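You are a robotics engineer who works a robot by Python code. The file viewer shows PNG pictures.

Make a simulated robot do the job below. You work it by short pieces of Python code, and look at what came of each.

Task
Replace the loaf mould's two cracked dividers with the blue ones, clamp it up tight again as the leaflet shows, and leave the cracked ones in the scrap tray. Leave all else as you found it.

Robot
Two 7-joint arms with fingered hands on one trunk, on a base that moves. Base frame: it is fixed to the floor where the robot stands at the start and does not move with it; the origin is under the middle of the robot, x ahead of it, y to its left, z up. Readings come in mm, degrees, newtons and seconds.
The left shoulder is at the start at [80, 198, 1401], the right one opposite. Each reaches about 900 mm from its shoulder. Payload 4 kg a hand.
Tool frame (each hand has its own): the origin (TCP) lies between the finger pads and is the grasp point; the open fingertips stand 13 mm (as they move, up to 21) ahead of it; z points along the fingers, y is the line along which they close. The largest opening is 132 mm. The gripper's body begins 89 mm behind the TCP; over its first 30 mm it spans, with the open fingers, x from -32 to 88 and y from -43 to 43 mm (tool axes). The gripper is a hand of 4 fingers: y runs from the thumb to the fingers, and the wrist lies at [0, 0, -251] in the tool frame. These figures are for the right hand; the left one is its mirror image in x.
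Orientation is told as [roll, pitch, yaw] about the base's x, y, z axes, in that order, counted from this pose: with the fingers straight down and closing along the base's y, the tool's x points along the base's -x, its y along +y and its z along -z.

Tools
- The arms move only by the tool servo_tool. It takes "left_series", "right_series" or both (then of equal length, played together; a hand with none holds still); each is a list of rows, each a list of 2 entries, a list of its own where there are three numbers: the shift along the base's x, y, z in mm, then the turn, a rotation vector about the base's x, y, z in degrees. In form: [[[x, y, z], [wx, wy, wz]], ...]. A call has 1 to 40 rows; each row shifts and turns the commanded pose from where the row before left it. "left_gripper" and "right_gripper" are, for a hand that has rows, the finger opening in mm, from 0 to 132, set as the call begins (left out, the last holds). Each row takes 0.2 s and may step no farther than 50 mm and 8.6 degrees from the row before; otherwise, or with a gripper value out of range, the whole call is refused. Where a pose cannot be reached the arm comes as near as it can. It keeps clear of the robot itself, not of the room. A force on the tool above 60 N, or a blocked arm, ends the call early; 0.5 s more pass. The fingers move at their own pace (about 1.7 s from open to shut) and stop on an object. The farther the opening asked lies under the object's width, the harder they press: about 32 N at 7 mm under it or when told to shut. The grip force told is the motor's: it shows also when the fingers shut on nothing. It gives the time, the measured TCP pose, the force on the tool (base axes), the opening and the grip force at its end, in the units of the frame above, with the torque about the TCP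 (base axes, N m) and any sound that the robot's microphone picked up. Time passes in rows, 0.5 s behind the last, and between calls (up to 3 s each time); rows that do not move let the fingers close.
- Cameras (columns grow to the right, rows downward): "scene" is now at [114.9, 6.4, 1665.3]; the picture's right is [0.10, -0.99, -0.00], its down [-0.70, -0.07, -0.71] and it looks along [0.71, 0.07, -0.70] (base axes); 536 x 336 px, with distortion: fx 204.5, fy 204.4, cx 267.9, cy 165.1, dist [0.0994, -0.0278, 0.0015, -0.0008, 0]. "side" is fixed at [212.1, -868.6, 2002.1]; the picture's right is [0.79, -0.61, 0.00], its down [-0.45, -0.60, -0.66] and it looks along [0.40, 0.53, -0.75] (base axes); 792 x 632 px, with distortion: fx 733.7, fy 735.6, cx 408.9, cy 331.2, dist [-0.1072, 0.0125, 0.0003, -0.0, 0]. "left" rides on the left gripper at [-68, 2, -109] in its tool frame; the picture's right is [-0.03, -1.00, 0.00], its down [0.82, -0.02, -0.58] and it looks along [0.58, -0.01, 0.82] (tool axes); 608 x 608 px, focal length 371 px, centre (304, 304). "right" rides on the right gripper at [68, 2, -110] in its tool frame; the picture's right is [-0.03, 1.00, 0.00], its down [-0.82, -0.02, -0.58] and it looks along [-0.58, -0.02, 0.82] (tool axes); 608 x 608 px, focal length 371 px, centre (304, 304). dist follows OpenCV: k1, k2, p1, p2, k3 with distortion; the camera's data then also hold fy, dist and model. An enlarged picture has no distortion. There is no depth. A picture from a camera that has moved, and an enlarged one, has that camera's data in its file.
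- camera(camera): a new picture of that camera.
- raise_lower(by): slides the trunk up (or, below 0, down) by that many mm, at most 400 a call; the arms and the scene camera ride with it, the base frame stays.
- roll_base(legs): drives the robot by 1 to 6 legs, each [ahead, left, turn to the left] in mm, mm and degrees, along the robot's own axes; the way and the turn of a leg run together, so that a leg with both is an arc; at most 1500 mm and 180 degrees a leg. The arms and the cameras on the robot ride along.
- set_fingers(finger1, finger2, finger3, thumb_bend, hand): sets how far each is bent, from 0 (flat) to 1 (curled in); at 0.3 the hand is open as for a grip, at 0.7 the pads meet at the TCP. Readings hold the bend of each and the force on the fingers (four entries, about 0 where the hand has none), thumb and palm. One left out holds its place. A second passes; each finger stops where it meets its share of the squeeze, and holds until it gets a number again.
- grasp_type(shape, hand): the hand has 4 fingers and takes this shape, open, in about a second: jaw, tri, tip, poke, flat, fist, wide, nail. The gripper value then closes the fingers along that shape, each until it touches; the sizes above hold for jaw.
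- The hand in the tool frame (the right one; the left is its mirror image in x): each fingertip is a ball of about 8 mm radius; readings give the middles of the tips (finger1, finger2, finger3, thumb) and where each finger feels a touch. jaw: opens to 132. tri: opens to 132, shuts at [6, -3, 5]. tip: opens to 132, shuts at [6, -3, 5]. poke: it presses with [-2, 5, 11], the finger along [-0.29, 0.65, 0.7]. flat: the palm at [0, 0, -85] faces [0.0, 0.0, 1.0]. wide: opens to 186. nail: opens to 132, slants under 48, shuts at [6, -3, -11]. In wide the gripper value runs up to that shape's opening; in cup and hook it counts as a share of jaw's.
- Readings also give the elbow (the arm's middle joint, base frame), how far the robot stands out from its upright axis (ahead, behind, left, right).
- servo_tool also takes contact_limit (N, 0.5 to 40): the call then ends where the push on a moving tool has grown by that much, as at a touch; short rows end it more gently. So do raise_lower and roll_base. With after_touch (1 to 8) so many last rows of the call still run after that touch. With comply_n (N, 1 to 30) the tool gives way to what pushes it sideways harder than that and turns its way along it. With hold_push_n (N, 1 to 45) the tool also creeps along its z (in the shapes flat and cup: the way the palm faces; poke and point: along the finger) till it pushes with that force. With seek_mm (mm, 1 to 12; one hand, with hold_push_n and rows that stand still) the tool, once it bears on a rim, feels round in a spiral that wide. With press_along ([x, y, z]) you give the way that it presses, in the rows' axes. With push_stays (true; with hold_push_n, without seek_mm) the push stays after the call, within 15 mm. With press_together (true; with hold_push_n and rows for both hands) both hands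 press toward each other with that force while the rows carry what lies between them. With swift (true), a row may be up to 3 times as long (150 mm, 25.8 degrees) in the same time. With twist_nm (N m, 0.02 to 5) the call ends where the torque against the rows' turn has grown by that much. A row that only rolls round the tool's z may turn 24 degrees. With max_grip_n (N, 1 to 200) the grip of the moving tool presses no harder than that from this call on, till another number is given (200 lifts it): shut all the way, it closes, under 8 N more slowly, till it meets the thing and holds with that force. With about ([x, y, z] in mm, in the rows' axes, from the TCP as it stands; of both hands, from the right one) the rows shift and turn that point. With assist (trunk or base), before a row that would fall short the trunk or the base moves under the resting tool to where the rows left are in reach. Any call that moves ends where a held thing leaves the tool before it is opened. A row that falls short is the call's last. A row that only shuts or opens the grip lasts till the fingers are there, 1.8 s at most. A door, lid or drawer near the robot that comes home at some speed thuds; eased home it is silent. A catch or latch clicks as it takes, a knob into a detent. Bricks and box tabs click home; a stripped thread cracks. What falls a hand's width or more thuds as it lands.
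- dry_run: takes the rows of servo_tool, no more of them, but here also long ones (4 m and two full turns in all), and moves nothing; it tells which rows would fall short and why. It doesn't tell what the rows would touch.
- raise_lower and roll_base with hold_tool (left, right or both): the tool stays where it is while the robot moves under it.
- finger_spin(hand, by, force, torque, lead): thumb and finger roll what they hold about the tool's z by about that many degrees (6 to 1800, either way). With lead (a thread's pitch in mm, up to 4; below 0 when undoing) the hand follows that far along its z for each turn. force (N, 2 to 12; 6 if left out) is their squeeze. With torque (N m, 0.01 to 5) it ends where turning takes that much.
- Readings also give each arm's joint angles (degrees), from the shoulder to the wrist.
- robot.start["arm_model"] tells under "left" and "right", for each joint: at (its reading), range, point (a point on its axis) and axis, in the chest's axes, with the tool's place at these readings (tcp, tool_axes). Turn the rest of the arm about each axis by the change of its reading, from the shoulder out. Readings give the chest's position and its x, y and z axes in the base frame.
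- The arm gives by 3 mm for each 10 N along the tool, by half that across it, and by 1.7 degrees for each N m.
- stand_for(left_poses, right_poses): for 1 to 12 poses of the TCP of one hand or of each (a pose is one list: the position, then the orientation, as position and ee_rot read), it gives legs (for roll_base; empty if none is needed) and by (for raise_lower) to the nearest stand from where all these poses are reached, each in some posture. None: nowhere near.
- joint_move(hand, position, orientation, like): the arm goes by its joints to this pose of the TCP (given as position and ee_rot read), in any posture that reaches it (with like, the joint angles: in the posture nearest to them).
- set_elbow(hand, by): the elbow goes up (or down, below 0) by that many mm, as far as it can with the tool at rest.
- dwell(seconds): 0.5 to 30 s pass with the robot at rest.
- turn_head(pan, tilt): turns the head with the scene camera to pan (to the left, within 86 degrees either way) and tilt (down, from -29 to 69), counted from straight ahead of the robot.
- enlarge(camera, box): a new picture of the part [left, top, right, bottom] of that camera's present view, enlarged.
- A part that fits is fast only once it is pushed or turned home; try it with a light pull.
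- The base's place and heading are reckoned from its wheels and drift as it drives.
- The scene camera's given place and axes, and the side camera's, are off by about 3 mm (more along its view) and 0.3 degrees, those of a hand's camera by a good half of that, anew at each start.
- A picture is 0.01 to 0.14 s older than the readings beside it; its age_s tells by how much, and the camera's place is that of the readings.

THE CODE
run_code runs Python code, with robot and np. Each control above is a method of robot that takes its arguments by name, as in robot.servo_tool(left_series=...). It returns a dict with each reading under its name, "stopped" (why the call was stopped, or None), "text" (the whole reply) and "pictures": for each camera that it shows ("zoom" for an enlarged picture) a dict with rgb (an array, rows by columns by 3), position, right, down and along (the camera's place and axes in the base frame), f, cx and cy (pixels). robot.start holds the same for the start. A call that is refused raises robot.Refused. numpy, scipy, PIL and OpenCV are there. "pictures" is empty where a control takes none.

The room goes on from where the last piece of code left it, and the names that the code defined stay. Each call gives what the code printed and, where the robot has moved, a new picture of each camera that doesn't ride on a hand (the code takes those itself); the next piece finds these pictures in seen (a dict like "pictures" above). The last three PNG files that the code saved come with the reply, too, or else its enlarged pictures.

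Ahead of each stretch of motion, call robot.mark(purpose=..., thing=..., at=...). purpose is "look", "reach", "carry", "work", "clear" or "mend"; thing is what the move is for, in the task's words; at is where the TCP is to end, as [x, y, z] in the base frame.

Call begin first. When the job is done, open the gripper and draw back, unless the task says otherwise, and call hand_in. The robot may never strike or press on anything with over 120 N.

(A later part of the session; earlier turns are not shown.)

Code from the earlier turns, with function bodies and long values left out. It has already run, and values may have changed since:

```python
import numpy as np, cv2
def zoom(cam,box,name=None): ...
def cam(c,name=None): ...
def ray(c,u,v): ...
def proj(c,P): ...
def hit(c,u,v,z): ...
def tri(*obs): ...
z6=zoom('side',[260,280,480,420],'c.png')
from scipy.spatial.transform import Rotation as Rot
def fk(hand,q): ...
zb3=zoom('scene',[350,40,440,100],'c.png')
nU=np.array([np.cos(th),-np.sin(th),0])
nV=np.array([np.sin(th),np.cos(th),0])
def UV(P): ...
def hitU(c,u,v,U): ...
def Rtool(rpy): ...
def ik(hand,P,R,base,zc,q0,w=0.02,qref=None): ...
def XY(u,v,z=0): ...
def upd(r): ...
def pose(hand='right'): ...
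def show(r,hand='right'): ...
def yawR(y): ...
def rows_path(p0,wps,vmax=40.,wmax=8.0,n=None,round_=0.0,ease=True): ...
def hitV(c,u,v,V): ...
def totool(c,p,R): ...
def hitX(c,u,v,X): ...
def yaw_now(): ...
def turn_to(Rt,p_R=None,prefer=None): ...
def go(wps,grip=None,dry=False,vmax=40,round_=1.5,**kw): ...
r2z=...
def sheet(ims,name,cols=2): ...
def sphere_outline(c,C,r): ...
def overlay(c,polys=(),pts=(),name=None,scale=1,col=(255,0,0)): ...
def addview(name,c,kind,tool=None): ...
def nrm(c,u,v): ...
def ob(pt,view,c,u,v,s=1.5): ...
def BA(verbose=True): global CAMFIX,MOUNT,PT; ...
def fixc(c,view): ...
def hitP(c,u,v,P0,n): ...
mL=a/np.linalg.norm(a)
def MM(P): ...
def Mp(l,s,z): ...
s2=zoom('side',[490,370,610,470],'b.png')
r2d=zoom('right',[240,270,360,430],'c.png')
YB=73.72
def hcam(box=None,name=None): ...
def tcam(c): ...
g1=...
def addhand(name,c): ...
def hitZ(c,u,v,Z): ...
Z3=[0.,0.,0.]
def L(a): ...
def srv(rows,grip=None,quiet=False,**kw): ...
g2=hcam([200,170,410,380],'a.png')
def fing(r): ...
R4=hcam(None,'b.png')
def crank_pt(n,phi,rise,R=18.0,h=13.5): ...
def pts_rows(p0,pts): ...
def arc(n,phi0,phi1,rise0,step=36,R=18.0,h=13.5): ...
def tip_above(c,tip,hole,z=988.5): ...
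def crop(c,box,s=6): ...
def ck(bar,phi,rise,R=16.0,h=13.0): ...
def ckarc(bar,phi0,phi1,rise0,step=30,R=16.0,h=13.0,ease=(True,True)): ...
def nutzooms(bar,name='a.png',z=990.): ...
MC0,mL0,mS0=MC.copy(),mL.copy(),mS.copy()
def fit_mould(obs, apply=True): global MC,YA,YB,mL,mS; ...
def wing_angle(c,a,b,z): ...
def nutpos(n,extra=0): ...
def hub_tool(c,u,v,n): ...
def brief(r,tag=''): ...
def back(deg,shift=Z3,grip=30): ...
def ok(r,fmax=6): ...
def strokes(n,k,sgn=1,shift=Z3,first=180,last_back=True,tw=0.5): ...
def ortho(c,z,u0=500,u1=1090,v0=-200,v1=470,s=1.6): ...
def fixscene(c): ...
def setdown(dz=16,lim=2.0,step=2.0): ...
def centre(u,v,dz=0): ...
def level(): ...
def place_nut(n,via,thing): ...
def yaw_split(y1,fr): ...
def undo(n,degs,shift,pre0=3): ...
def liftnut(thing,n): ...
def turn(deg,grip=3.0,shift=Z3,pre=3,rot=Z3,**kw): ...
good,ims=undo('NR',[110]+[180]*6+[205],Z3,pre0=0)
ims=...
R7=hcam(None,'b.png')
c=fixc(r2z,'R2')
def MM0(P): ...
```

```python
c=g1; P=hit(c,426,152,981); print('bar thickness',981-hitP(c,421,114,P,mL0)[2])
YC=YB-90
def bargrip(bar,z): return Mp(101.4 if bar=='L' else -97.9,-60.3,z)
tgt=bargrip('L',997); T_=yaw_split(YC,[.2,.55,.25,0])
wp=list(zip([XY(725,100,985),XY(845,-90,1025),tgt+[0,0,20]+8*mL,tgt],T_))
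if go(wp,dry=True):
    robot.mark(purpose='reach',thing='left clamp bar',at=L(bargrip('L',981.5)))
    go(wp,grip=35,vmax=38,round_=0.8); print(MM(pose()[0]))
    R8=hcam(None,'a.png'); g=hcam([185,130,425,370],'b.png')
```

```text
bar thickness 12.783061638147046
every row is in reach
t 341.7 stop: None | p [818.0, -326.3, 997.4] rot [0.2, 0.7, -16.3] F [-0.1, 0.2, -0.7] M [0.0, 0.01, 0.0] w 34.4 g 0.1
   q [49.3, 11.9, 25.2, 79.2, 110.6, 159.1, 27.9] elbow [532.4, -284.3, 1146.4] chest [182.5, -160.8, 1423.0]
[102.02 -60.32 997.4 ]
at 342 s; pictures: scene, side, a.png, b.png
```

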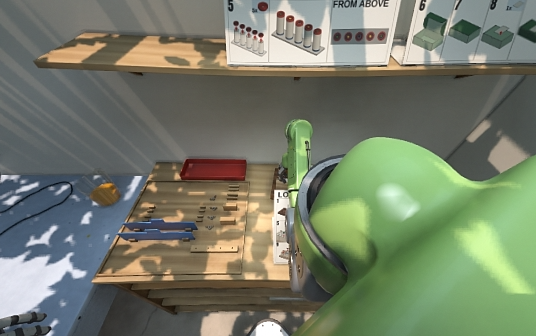

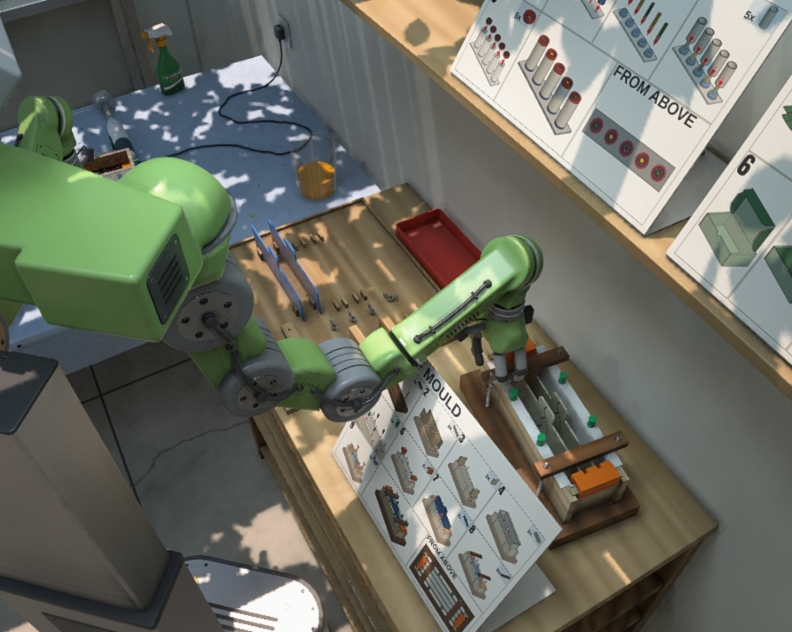

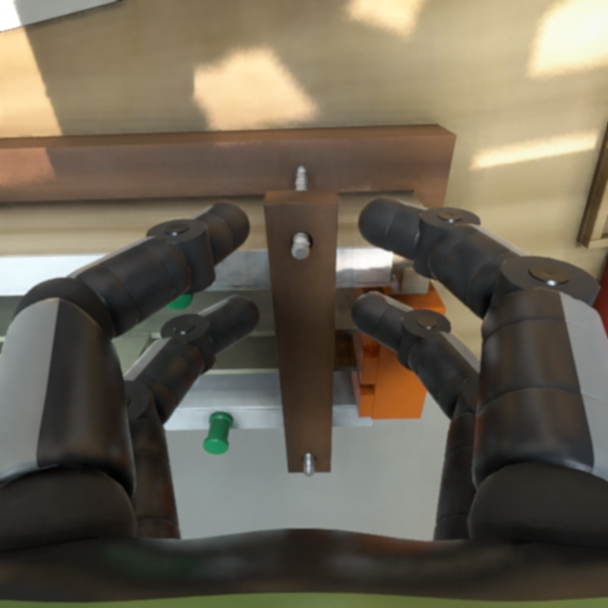

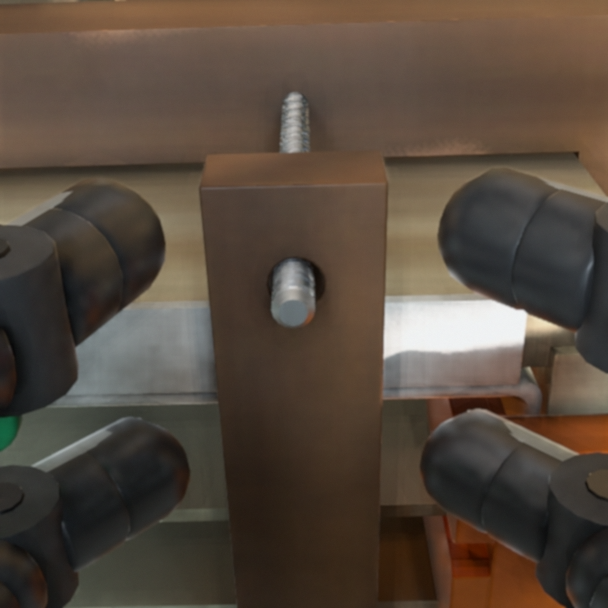

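```python
T=tcam(g); zt=g['tool'][0][2]-981
print('corners',hitZ(T,200,187,zt),hitZ(T,388,183,zt),'stud tip',hitZ(T,293,313,zt-10.4),'hole',hitZ(T,297,283,zt))
print('tooth corner',hitZ(T,447,440,zt+1.5),'orange body',hitZ(T,560,415,zt+1.5))
T8=tcam(R8); print('far corners',hitZ(T8,288,473,zt),hitZ(T8,330,472,zt),'far stud',hitZ(T8,309,471,zt-10.4))
print(MM(hit(g,293,313,991.4)),MM(hit(R8,309,471,991.4)))
```

```text
corners [ 20.84 -13.4   16.4 ] [20.77 12.08 16.4 ] stud tip [ 6.86 -1.1   6.  ] hole [ 6.26 -0.64 16.4 ]
tooth corner [-23.15  23.03  17.9 ] orange body [-18.66  40.82  17.9 ]
far corners [-146.81  -13.59   16.4 ] [-146.24   11.79   16.4 ] far stud [-127.18   -0.62    6.  ]
[100.98 -67.21 991.4 ] [100.86  64.2  991.4 ]
at 342 s; pictures: none, as the robot has not moved
```

```python
R=pose()[1]; dz=981.3-pose()[0][2]
r=srv([(R@np.array([0,-.65,0])+[0,0,dz*.25],level())]+[((0,0,dz*.25),Z3)]*3,contact_limit=4,quiet=True); brief(r)
r=srv([(Z3,Z3)]*4,grip=0,max_grip_n=16,quiet=True); brief(r); fing(r)
a=hcam([185,130,425,370],'a.png')
```

```text
t 343.0 stop None [101.07 -60.36 981.7 ] yaw -16.1 F [0.9, 0.7, -0.3] Mz 0.02 w 34.4 ff [0.1, 0.1, 0.2, 0.0] y [25.9, 25.1, -25.3, -25.6] []
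 t 344.4 stop None [101.41 -59.93 981.5 ] yaw -16.3 F [0.1, -1.4, -0.4] Mz 0.04 w 21.0 ff [15.2, 13.6, 13.3, 15.8] y [17.9, 17.7, -17.8, -17.9] []
   ff [15.2, 13.6, 13.3, 0.0, 15.8, 0.1] tips [[17.8, 17.9, 5.1], [-18.6, 17.7, 5.4], [-18.9, -17.8, 5.2], [18.1, -17.9, 5.3]] touch [[18.1, 14.1, 5.4], [-17.8, 12.8, 5.5], [-18.3, -12.5, 4.8], [18.0, -12.1, 4.7]] []
at 344 s; pictures: scene, side, a.png
```

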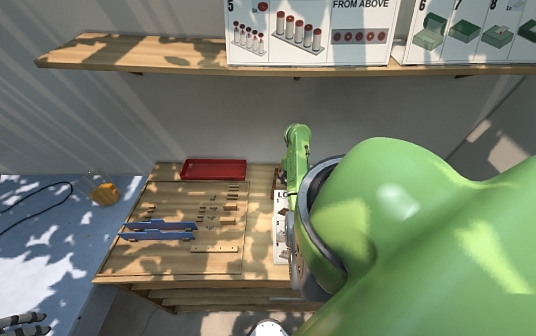

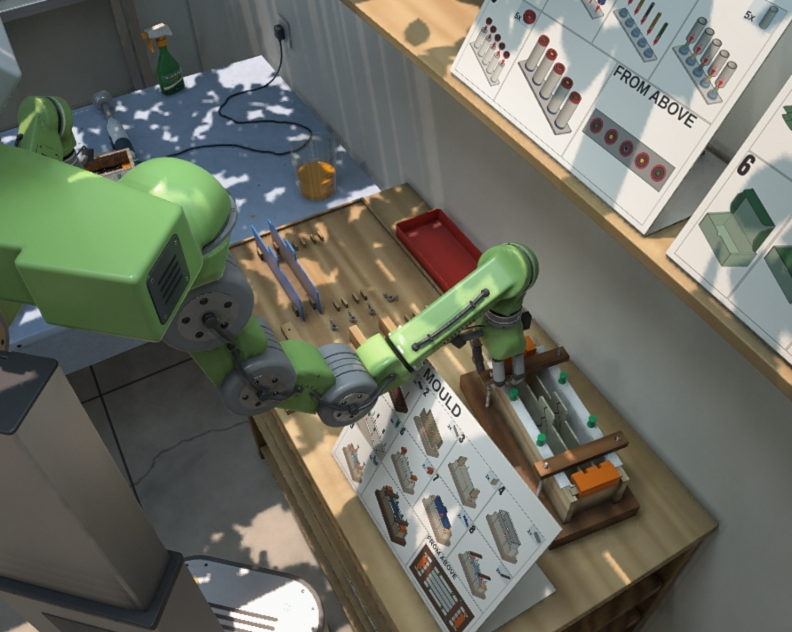

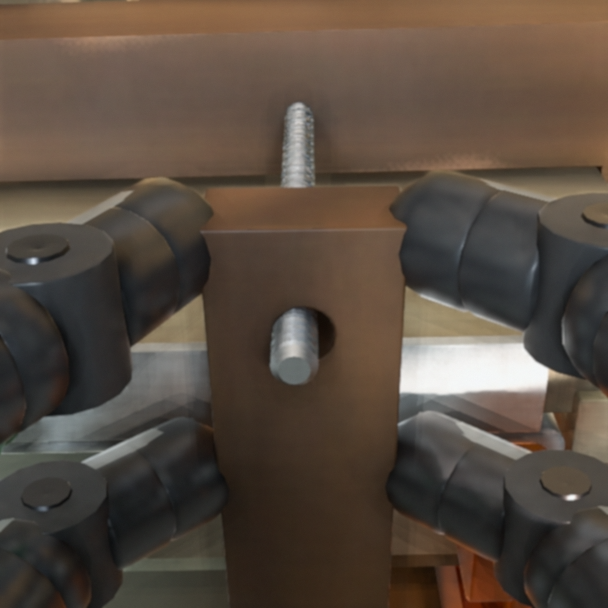

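```python
BARREF={'L':[hcam(None),a,pose()]}
robot.mark(purpose='carry',thing='left clamp bar',at=L(XY(682,52,908)))
r=srv([((0,0,d),Z3) for d in (2,4,5,5,5,5,5,5)],contact_limit=5,quiet=True); brief(r)
b=hcam(None); sheet([BARREF['L'][0]['rgb'],b['rgb']],'a.png'); BARREF['L'].append(b)
sz=zoom('side',[460,300,600,410],'b.png')
```

```text
t 346.5 stop None [ 102.61  -61.53 1017.6 ] yaw -16.1 F [0.0, 0.2, -1.0] Mz 0.01 w 21.0 ff [15.2, 13.6, 13.4, 15.7] y [17.9, 17.7, -17.8, -17.9] []
at 347 s; pictures: scene, side, a.png, b.png
```

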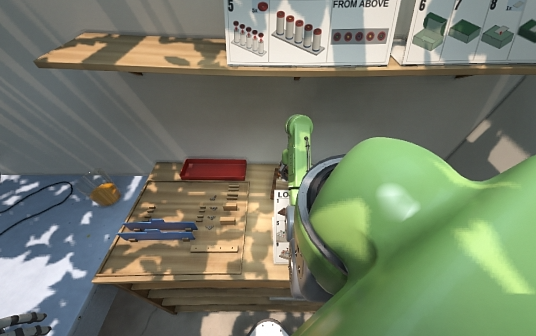

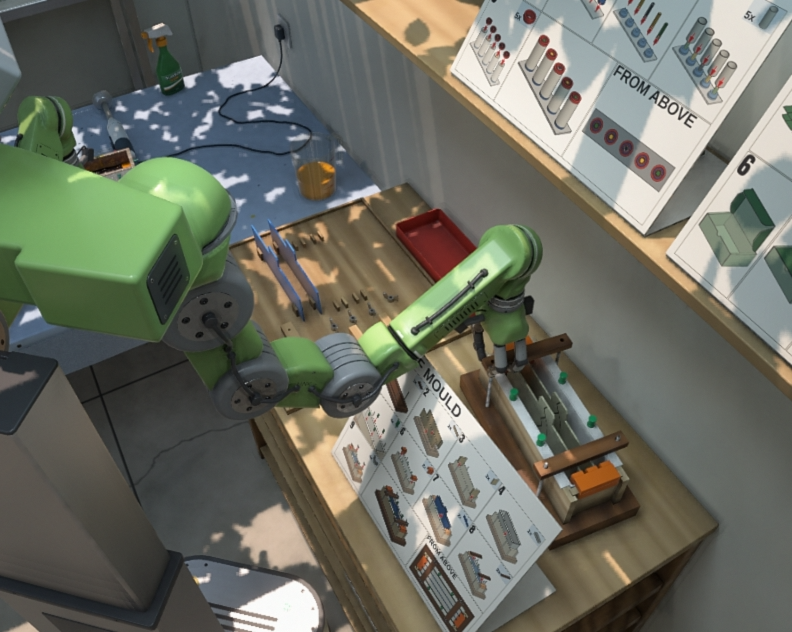

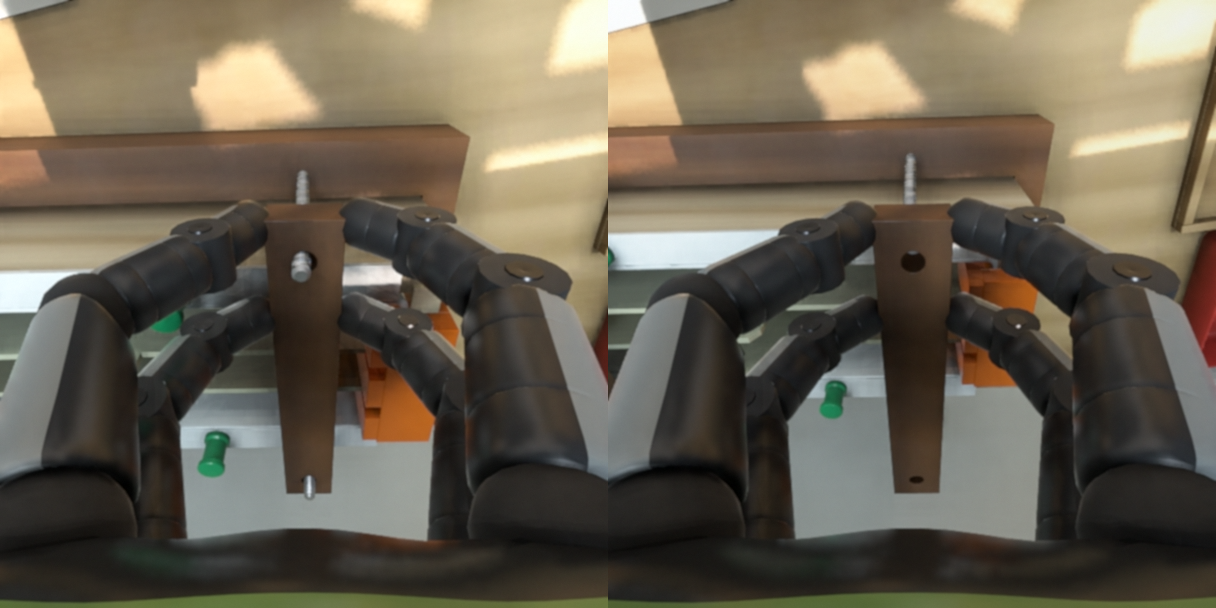

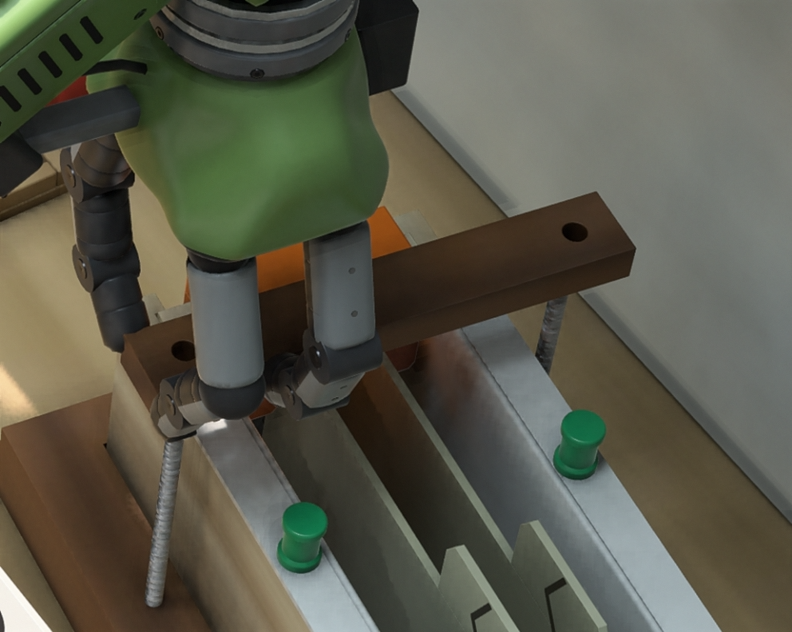

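```python
T_=yaw_split(-7.6,[.3,.7,0,0])
wp=list(zip([XY(842,-95,1020),XY(725,35,985),XY(682,52,945),XY(682,52,916)],T_))
if go(wp,dry=True):
    go(wp,vmax=38,round_=0.9)
    a=hcam(None); sz=zoom('side',[310,280,430,376],'b.png')
    r=setdown(13,lim=2.5,step=1.6); b=hcam(None); sheet([a['rgb'],b['rgb']],'a.png'); sz=zoom('side',[310,280,430,376],'c.png')
```

```text
every row is in reach
t 350.3 stop: None | p [683.4, -39.3, 914.2] rot [0.0, 0.1, -7.8] F [1.0, -0.2, -0.8] M [-0.02, 0.05, -0.01] w 21.0 g 16.4
   q [5.5, 4.2, 7.5, 98.0, 125.1, 141.4, 77.8] elbow [438.9, -214.1, 1098.3] chest [182.2, -158.5, 1422.8]
down t 352.1 stop stopped in row 6 (right hand): the force on the tool changed by as much as was asked; the commanded pose now lies on the row's line, as far along as the tool got [ 339.94 -268.7   910.9 ] yaw -7.8 F [-0.2, -0.5, 0.4] Mz -0.04 w 21.3 ff [14.9, 15.4, 14.9, 15.5] y [17.9, 17.7, -17.3, -17.9] []
[682.7   50.64 910.9 ]
at 352 s; pictures: scene, side, b.png, a.png, c.png
```

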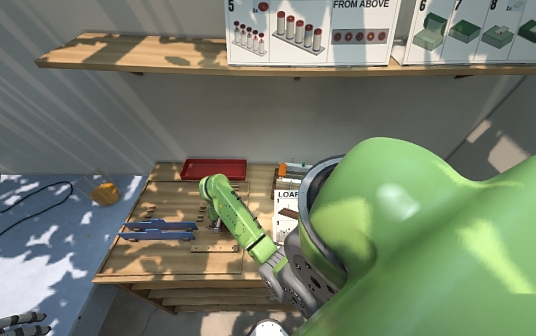

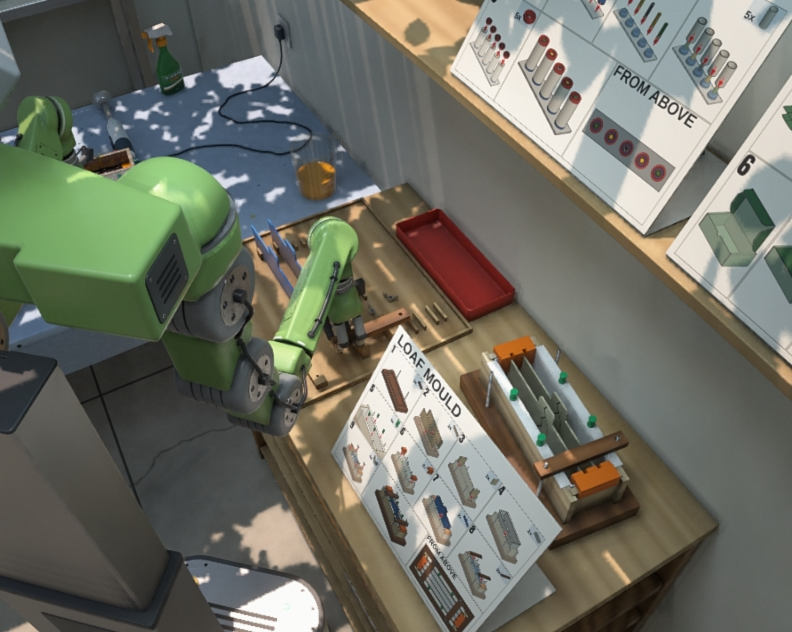

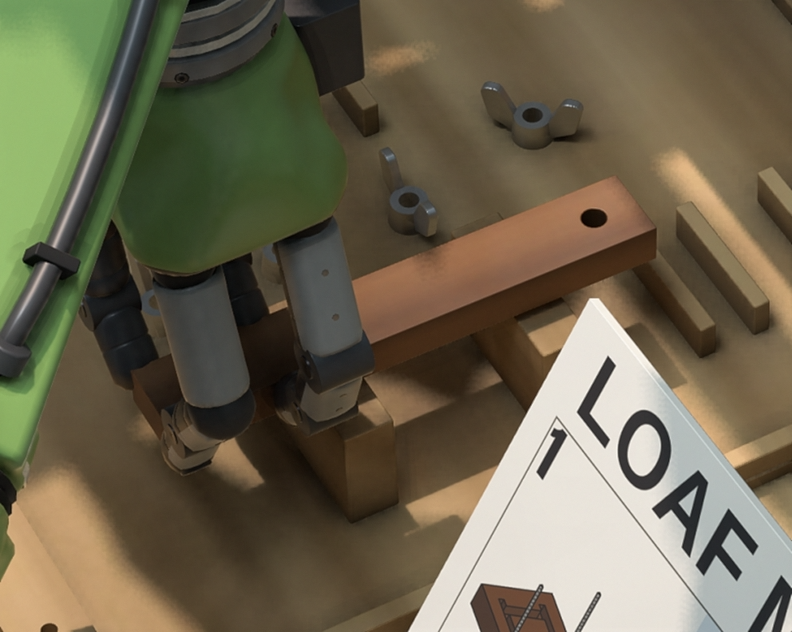

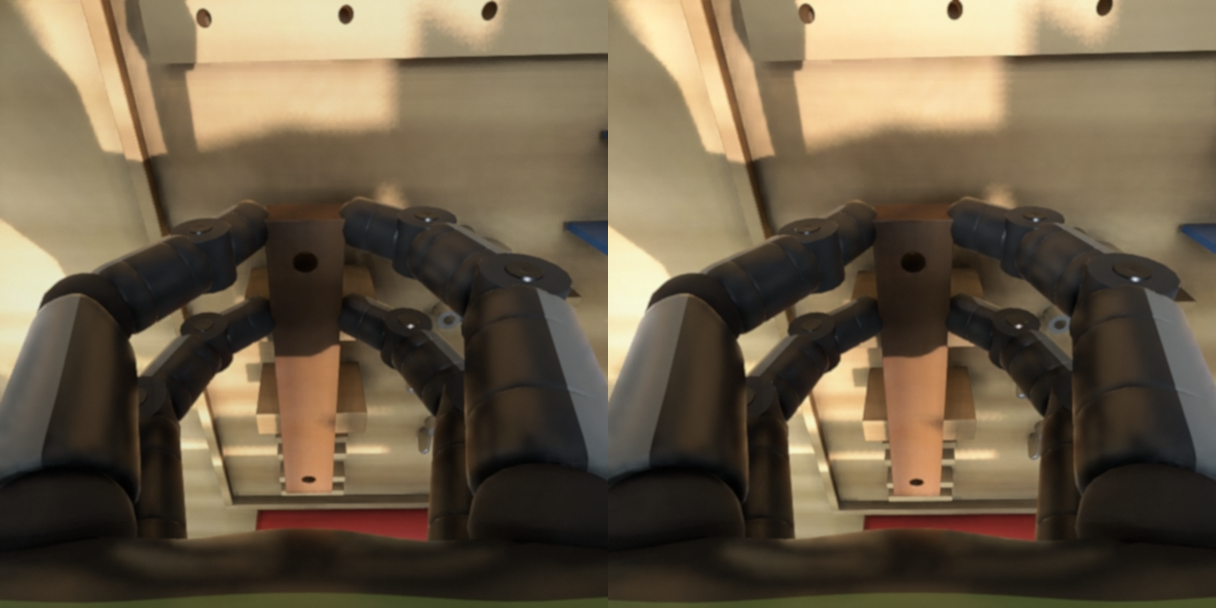

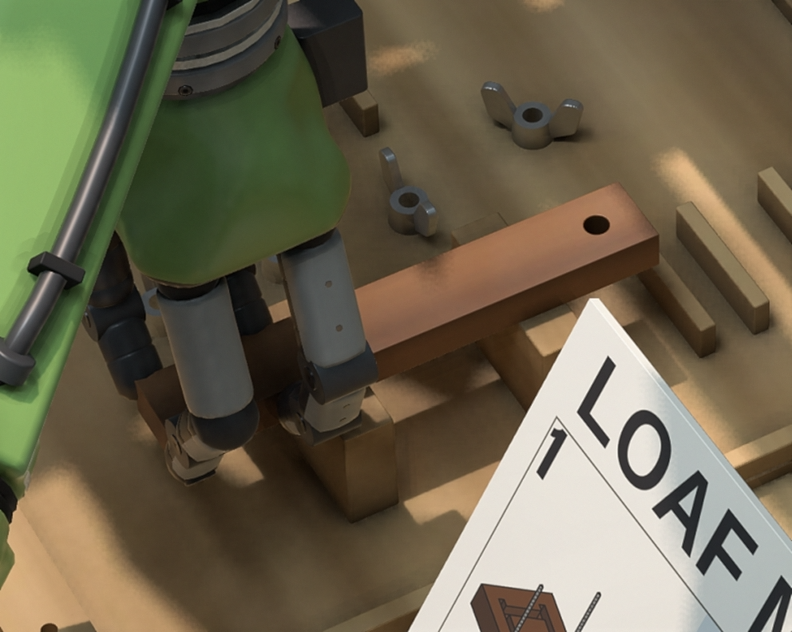

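```python
STACK0=pose()[0].copy()
robot.mark(purpose='clear',thing='left clamp bar',at=L(pose()[0]+[0,0,25]))
r=srv([(Z3,Z3),(Z3,Z3),((0,0,5),Z3),((0,0,10),Z3),((0,0,10),Z3)],grip=35,quiet=True); brief(r)
BARPIC=hcam(None)
tgt=bargrip('R',997); T_=yaw_split(YC,[.2,.4,.4,0,0])
wp=list(zip([XY(725,35,995),XY(850,-95,1025),XY(850,-300,1028),tgt+[0,0,22]+10*mL,tgt],T_))
if go(wp,dry=True):
    robot.mark(purpose='reach',thing='right clamp bar',at=L(bargrip('R',981.5)))
    go(wp,vmax=38,round_=0.8); print(MM(pose()[0]))
    R9=hcam(None); g=hcam([185,130,425,370]); sheet([BARPIC['rgb'],R9['rgb'],g['rgb']],'a.png',3)
```

```text
t 354.4 stop None [ 341.94 -268.24  935.3 ] yaw -7.8 F [0.0, -0.1, 1.2] Mz 0.0 w 34.1 ff [0.0, 0.0, 0.0, 0.1] y [26.3, 25.5, -25.8, -24.8] []
every row is in reach
t 358.4 stop: None | p [762.9, -520.2, 997.5] rot [0.0, -0.3, -16.0] F [0.7, -0.5, 0.6] M [-0.03, -0.03, 0.04] w 34.1 g 0.1
   q [74.3, 11.3, 32.1, 69.5, 120.1, 147.9, 12.3] elbow [514.1, -356.7, 1165.3] chest [183.9, -161.2, 1427.0]
[-99.55 -59.74 997.5 ]
at 358 s; pictures: scene, side, a.png
```

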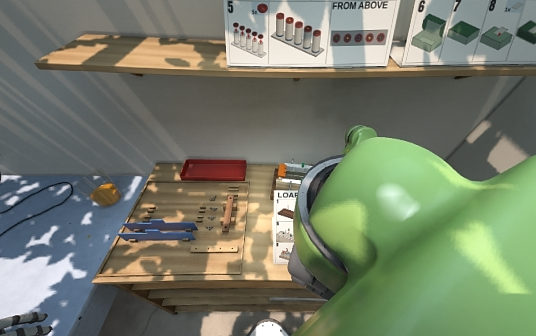

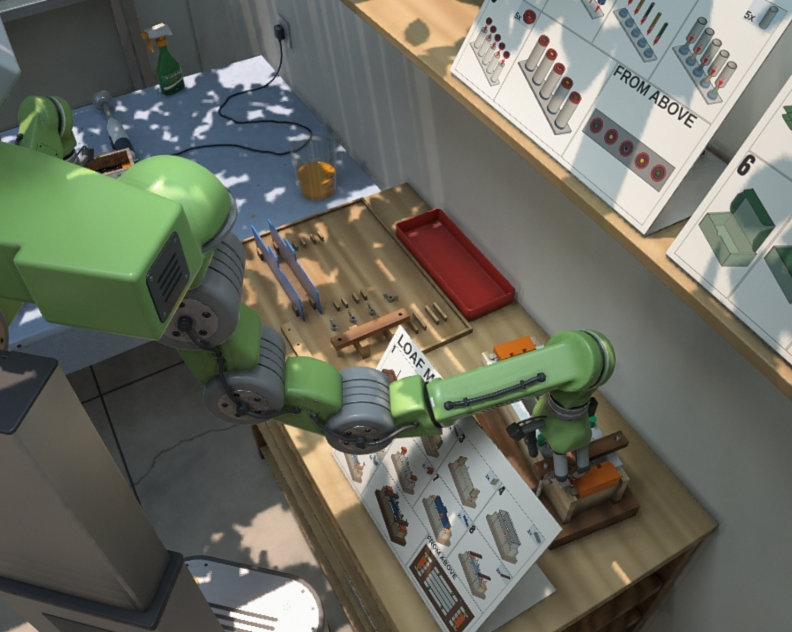

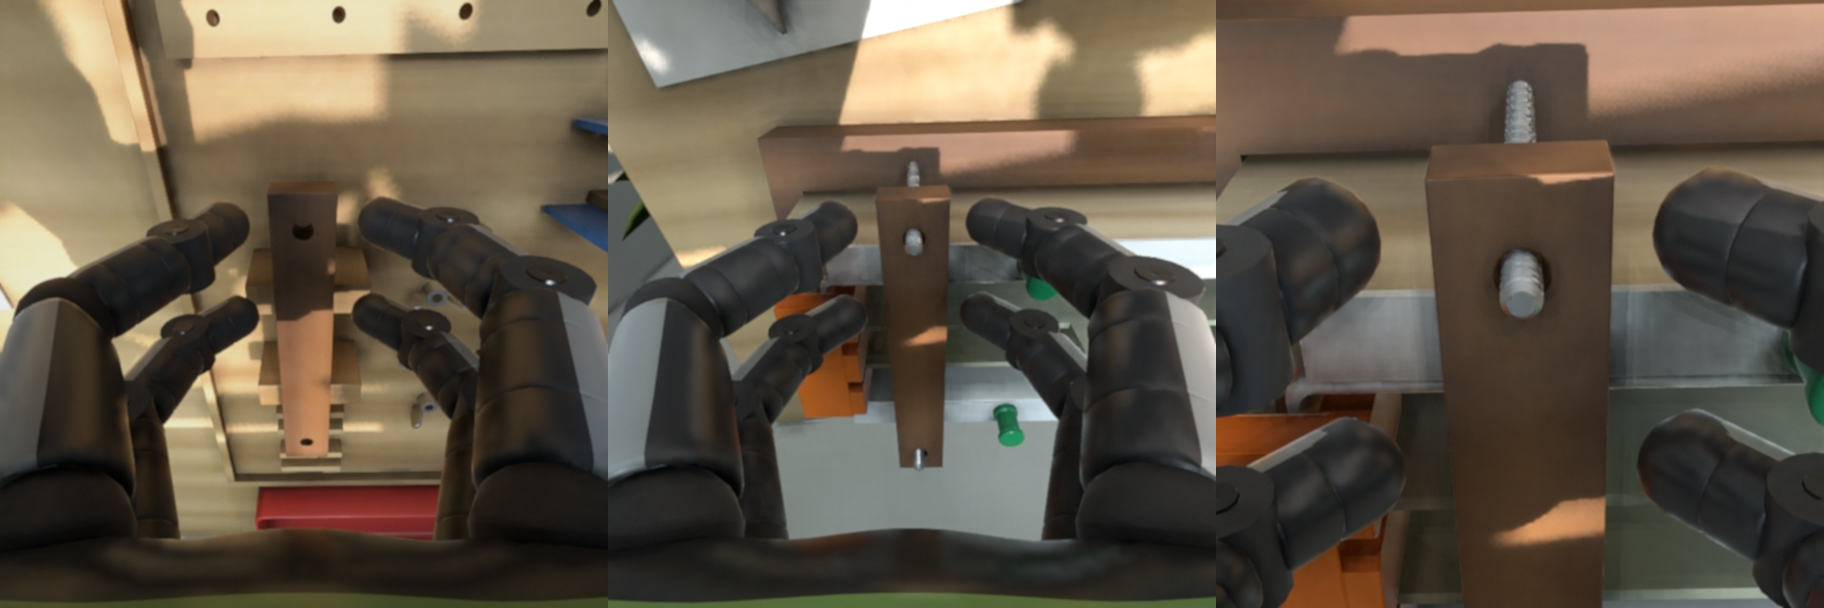

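```python
T=tcam(g); zt=g['tool'][0][2]-981
c1,c2=hitZ(T,211,181,zt),hitZ(T,398,177,zt); print(c1,c2,MM(hit(g,306,304,991.4)),MM(hit(R9,311,466,991.4)))
R=pose()[1]; dz=981.3-pose()[0][2]
r=srv([(R@np.array([(c1[0]+c2[0])/2-21,(c1[1]+c2[1])/2-.2,0])+[0,0,dz*.25],level())]+[((0,0,dz*.25),Z3)]*3,contact_limit=4,quiet=True); brief(r)
r=srv([(Z3,Z3)]*4,grip=0,max_grip_n=16,quiet=True); brief(r)
BARREF['R']=[hcam(None),hcam([185,130,425,370]),pose()]
if min(r['right_finger forces'][i] for i in (0,1,2,4))>5:
    robot.mark(purpose='carry',thing='right clamp bar',at=L(STACK0+[0,0,13]))
    r=srv([((0,0,d),Z3) for d in (2,4,5,5,5,5,5,5)],contact_limit=5,quiet=True); brief(r)
b=hcam(None); sheet([BARREF['R'][0]['rgb'],b['rgb']],'a.png'); BARREF['R'].append(b)
```

```text
[ 21.6  -11.85  16.5 ] [21.53 13.41 16.5 ] [-98.87 -67.85 991.4 ] [-98.95  63.84 991.4 ]
 t 360.3 stop None [-99.14 -61.94 980.5 ] yaw -16.1 F [1.2, -1.2, 3.0] Mz -0.07 w 34.1 ff [0.1, 2.8, 0.1, 0.0] y [26.3, 25.5, -24.7, -24.8] []
 t 362.0 stop None [-98.9 -61.8 980.1] yaw -16.0 F [-0.8, 0.5, 0.7] Mz 0.03 w 22.1 ff [14.6, 15.0, 13.8, 14.6] y [18.0, 18.1, -17.9, -18.1] []
 t 364.1 stop None [ -97.99  -63.   1015.6 ] yaw -16.0 F [0.2, 0.4, -0.7] Mz -0.02 w 22.1 ff [14.5, 13.9, 13.7, 14.5] y [18.0, 18.1, -17.9, -18.1] []
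at 364 s; pictures: scene, side, a.png
```

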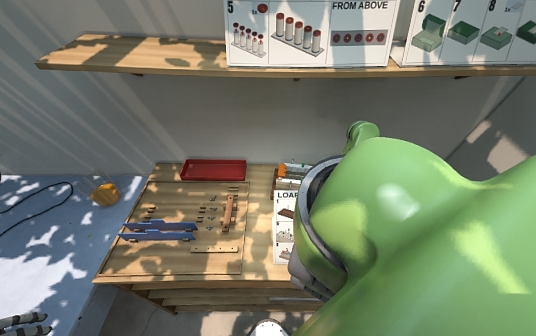

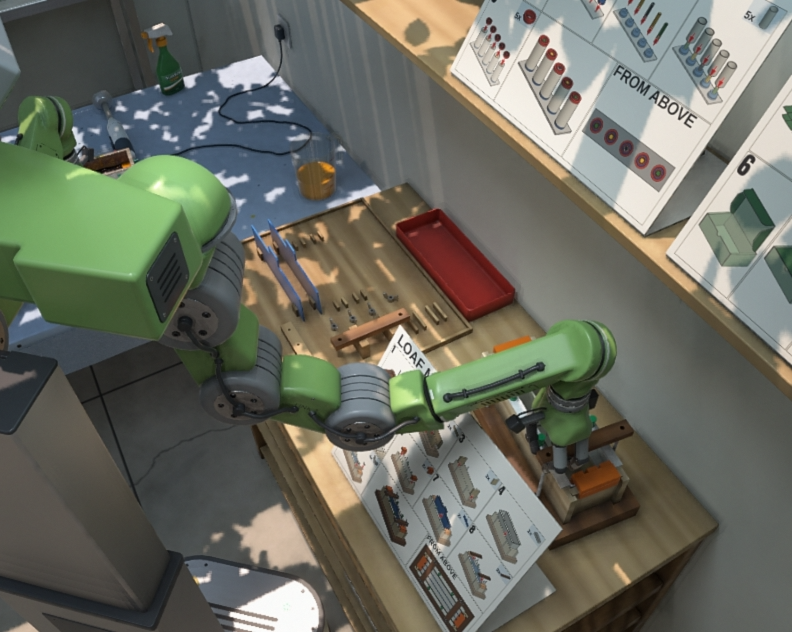

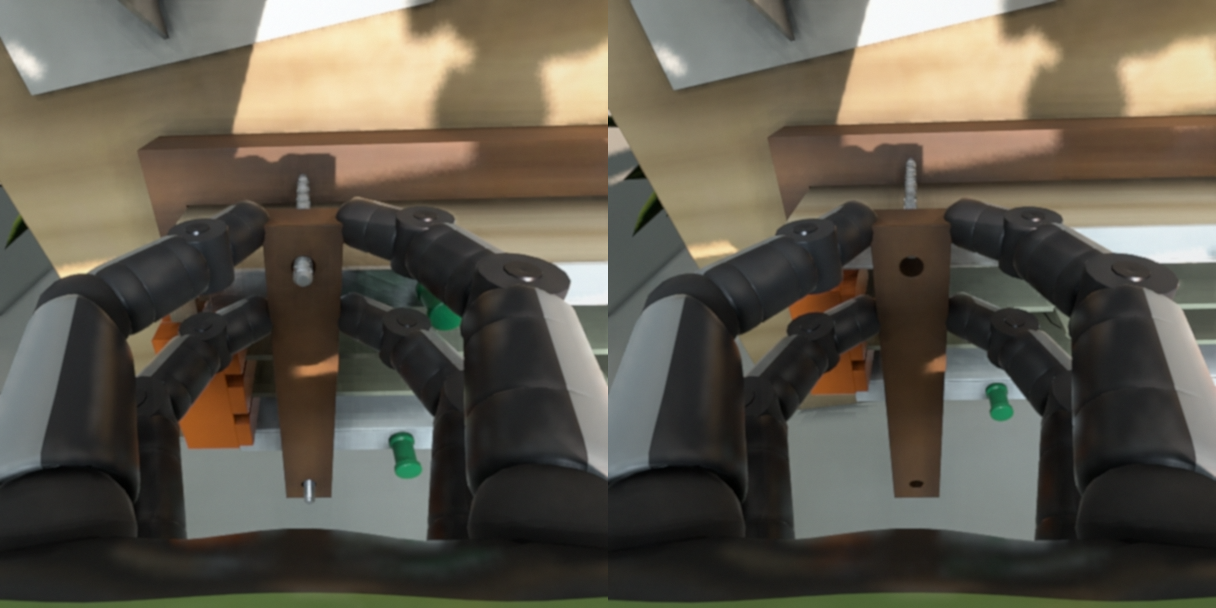

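```python
T_=yaw_split(-7.7,[0,.3,.7,0,0]); s=UV(STACK0)
wp=list(zip([XY(835,-370,1030),XY(842,-95,1026),XY(725,35,995),XY(s[0],s[1]+.5,958),XY(s[0],s[1]+.5,931)],T_))
if go(wp,dry=True):
    go(wp,vmax=38,round_=0.9)
    a=hcam(None)
    r=setdown(13,lim=2.5,step=1.6); STACK1=pose()[0].copy()
    if r['stopped']:
        robot.mark(purpose='clear',thing='right clamp bar',at=L(pose()[0]+[0,0,25]))
        r=srv([(Z3,Z3),(Z3,Z3),((0,0,5),Z3),((0,0,10),Z3),((0,0,10),Z3)],grip=35,quiet=True); brief(r)
    BARPIC2=hcam(None); sheet([a['rgb'],BARPIC2['rgb']],'a.png'); sz=zoom('side',[310,280,430,376],'b.png')
    s8=zoom('side',[470,325,650,530],'c.png')
```

```text
every row is in reach
t 368.8 stop: None | p [683.8, -40.8, 932.4] rot [0.1, 0.2, -7.4] F [-0.2, -0.2, -1.8] M [0.0, -0.02, -0.02] w 21.6 g 16.3
   q [5.8, 2.5, 12.2, 97.0, 121.9, 145.5, 74.1] elbow [438.3, -213.1, 1105.8] chest [183.0, -158.5, 1426.6]
down t 370.9 stop stopped in row 8 (right hand): the force on the tool changed by as much as was asked; the commanded pose now lies on the row's line, as far along as the tool got [ 339.28 -268.82  924.1 ] yaw -7.4 F [0.1, -0.5, 0.3] Mz 0.01 w 22.4 ff [14.4, 14.4, 14.4, 14.6] y [18.0, 18.1, -17.9, -18.1] []
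[682.48  50.   924.1 ]
 t 373.2 stop None [ 339.98 -268.19  948.7 ] yaw -7.4 F [-0.1, -0.5, 0.7] Mz -0.02 w 34.4 ff [0.0, 0.1, 0.0, 0.1] y [25.7, 25.0, -25.6, -25.0] []
at 373 s; pictures: scene, side, a.png, b.png, c.png
```

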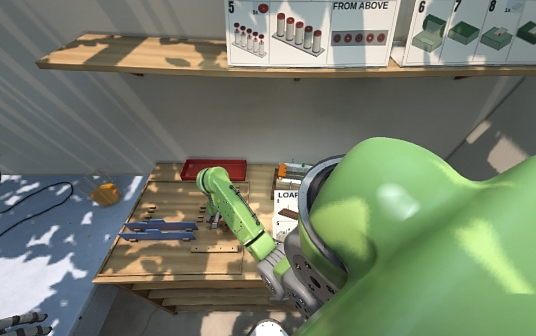

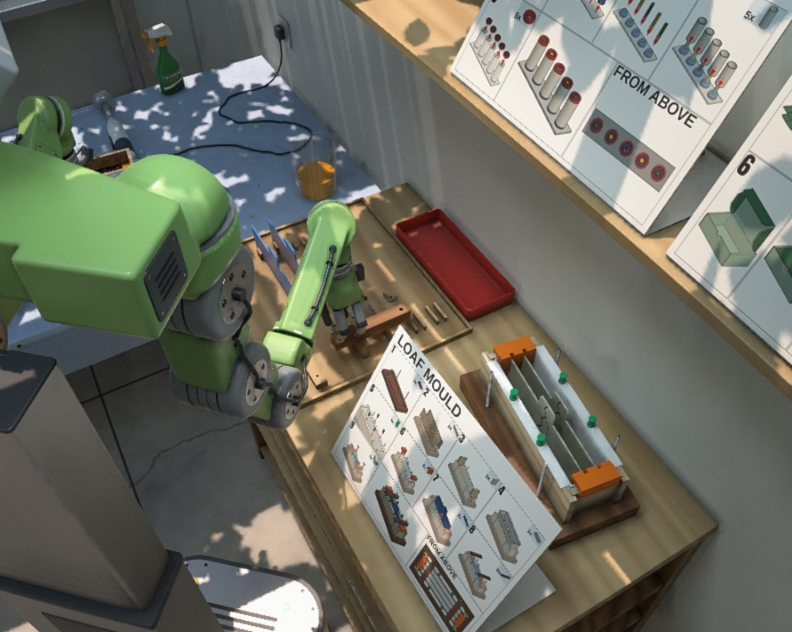

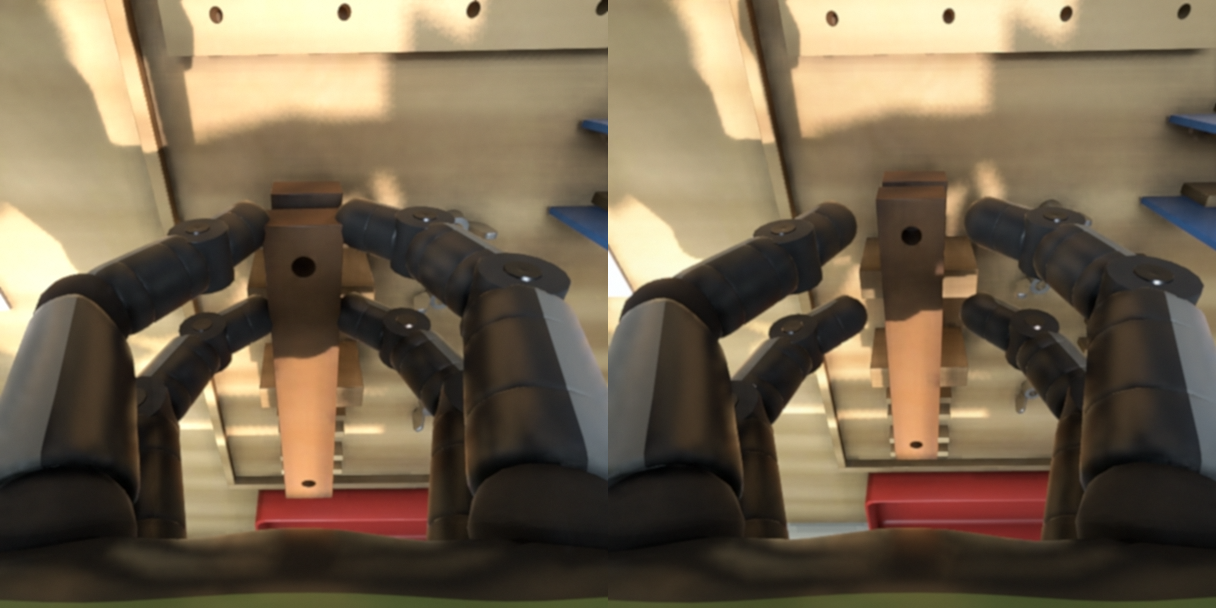

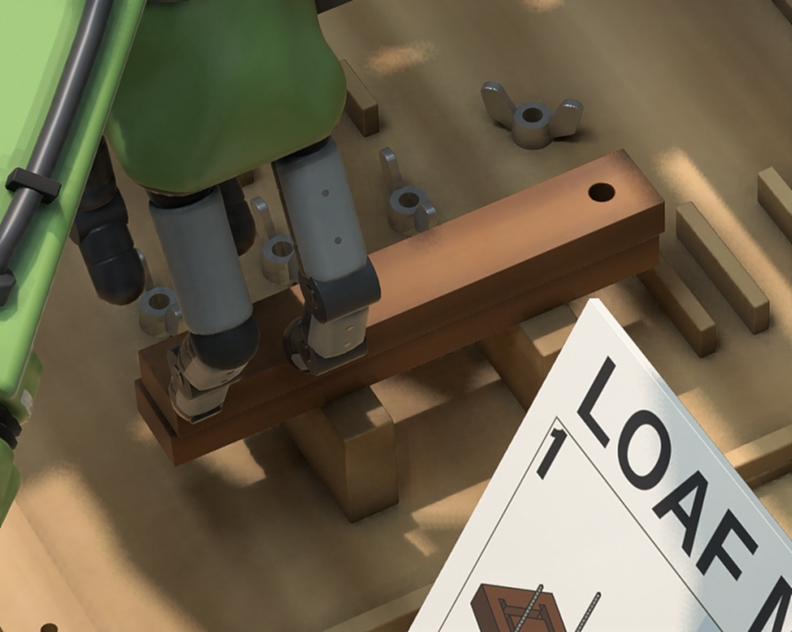

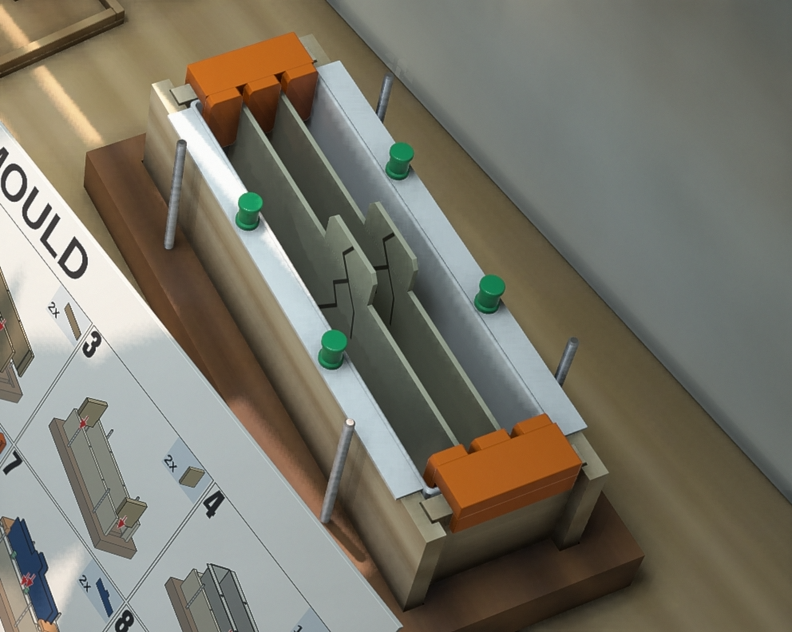

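```python
cr=fixc(r2d,'R2'); cs=fixc(s2,'S')
for nm,a,b in [('far tab L',(378,245),(410,168)),('far tab R',(377,443),(484,281)),('near tab L',(205,247),(326,196)),('near tab R',(221,446),(399,308)),('far root L',(373,123),None),('near root L',(212,125),None)]:
    if b: 
        P,e=tri((cr,*a),(cs,*b)); print(nm,MM0(P),e)
    else: print(nm,MM0(hit(cr,*a,966.5)))
T=tcam(g2); print('DIP closed',hitX(T,552,131,28.3),hitX(T,65,162,28.3),hitX(T,517,432,-8),hitX(T,90,440,-8))
T=tcam(R4); print('PIP closed',hitX(T,483,265,29.5),hitX(T,100,280,29.5))
print('bracket',[UV(hitV(fixscene(zb3),u,v,-228)) for u,v in [(262,146),(192,199)]])
def tiltR(yaw,th):  # fingers lean toward the wall by th
    return Rot.from_rotvec(-np.radians(th)*nV).as_matrix()@yawR(yaw)
print(tiltR(82.4,50)[:,2]@nU)
base=(178.9,-161.6,40.6)
for P,th in [(XY(885,-325,1093),0),(XY(910,-330,1093),0),(XY(860,-200,1095),5),(XY(870,-20,1075),18),(XY(930,120,1010),40),(XY(980,158,950),50),(XY(980,158,920),50)]:
    q,e,pts=ik('right',P,tiltR(82.4,th),base,1420,[40,20,30,40,120,130,0]); print(th,q,round(e,1),'wrist',UV(pts[5]),'elbow',UV(pts[3]))
```

```text
far tab L [ 21.05  12.1  989.95] [0.6, 0.6]
far tab R [-19.71  11.86 991.09] [0.7, 0.7]
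near tab L [ 21.12 -13.38 989.79] [0.7, 0.7]
near tab R [-19.4  -13.52 991.55] [0.8, 0.8]
far root L [ 26.13  12.55 966.5 ]
near root L [ 26.25 -12.88 966.5 ]
DIP closed [ 28.3   23.39 -14.63] [ 28.3  -20.08 -19.1 ] [ -8.    23.9  -12.22] [ -8.   -24.07 -12.25]
PIP closed [ 29.5   35.81 -43.77] [ 29.5  -38.63 -46.48]
bracket [array([ 968.51, -228.  , 1393.65]), array([1084.15, -228.  , 1314.96])]
0.7660444431189779
0 [ 61.67  14.94  54.19  48.82 105.6  164.   -87.82] 0.0 wrist [ 885.01 -324.95 1344.3 ] elbow [ 606.76 -258.06 1232.56]
0 [ 61.57  24.46  42.04  51.13 106.87 162.65 -86.44] 0.0 wrist [ 910.   -329.94 1344.3 ] elbow [ 631.01 -263.43 1234.21]
5 [ 47.07  -0.96  64.04  59.86 105.52 164.   -73.26] 0.0 wrist [ 838.1  -199.95 1345.34] elbow [ 562.8  -205.19 1209.09]
18 [ 22.56   2.85  48.06  72.53 120.52 136.54 -29.28] 0.0 wrist [ 792.35  -19.96 1314.  ] elbow [ 545.21 -138.54 1175.29]
40 [  6.51  12.32  37.73  51.37 128.66  84.92  18.81] 0.0 wrist [ 768.48  120.03 1202.51] elbow [ 539.85  -83.56 1176.7 ]
50 [  4.81  30.82  20.07  29.2  120.52  57.07  48.77] 0.0 wrist [ 787.5   158.02 1111.55] elbow [ 573.36  -44.22 1198.88]
50 [  4.81  37.21  12.06  23.63 117.27  51.19  57.75] 0.0 wrist [ 787.5   158.01 1081.56] elbow [ 582.98  -35.1  1205.09]
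at 373 s; pictures: none, as the robot has not moved
```

```python
LC=1.6
tgt=Mp(LC,-14.5,1008); T_=yaw_split(YB,[.15,.5,.35,0])
wp=list(zip([XY(725,35,1000),XY(855,-95,1030),tgt+[0,0,22]+15*mL,tgt],T_))
if go(wp,dry=True):
    robot.mark(purpose='reach',thing='near cracked divider',at=L(Mp(LC,-14.5,992.5)))
    go(wp,grip=8,vmax=38,round_=0.8); print(MM(pose()[0]))
    R10=hcam(None,'a.png'); g=hcam([205,150,405,350],'b.png'); gL=hcam([235,380,385,530],'c.png')
```

```text
every row is in reach
t 377.6 stop: None | p [834.8, -435.6, 1006.9] rot [0.1, 0.0, 73.5] F [-0.6, 0.8, 1.3] M [0.0, 0.0, -0.01] w 7.9 g 0.1
   q [61.5, 12.1, 43.6, 52.1, 128.0, 137.6, -56.6] elbow [550.1, -331.6, 1198.5] chest [182.6, -161.3, 1431.2]
[   1.61  -13.99 1006.9 ]
at 378 s; pictures: scene, side, a.png, b.png, c.png
```

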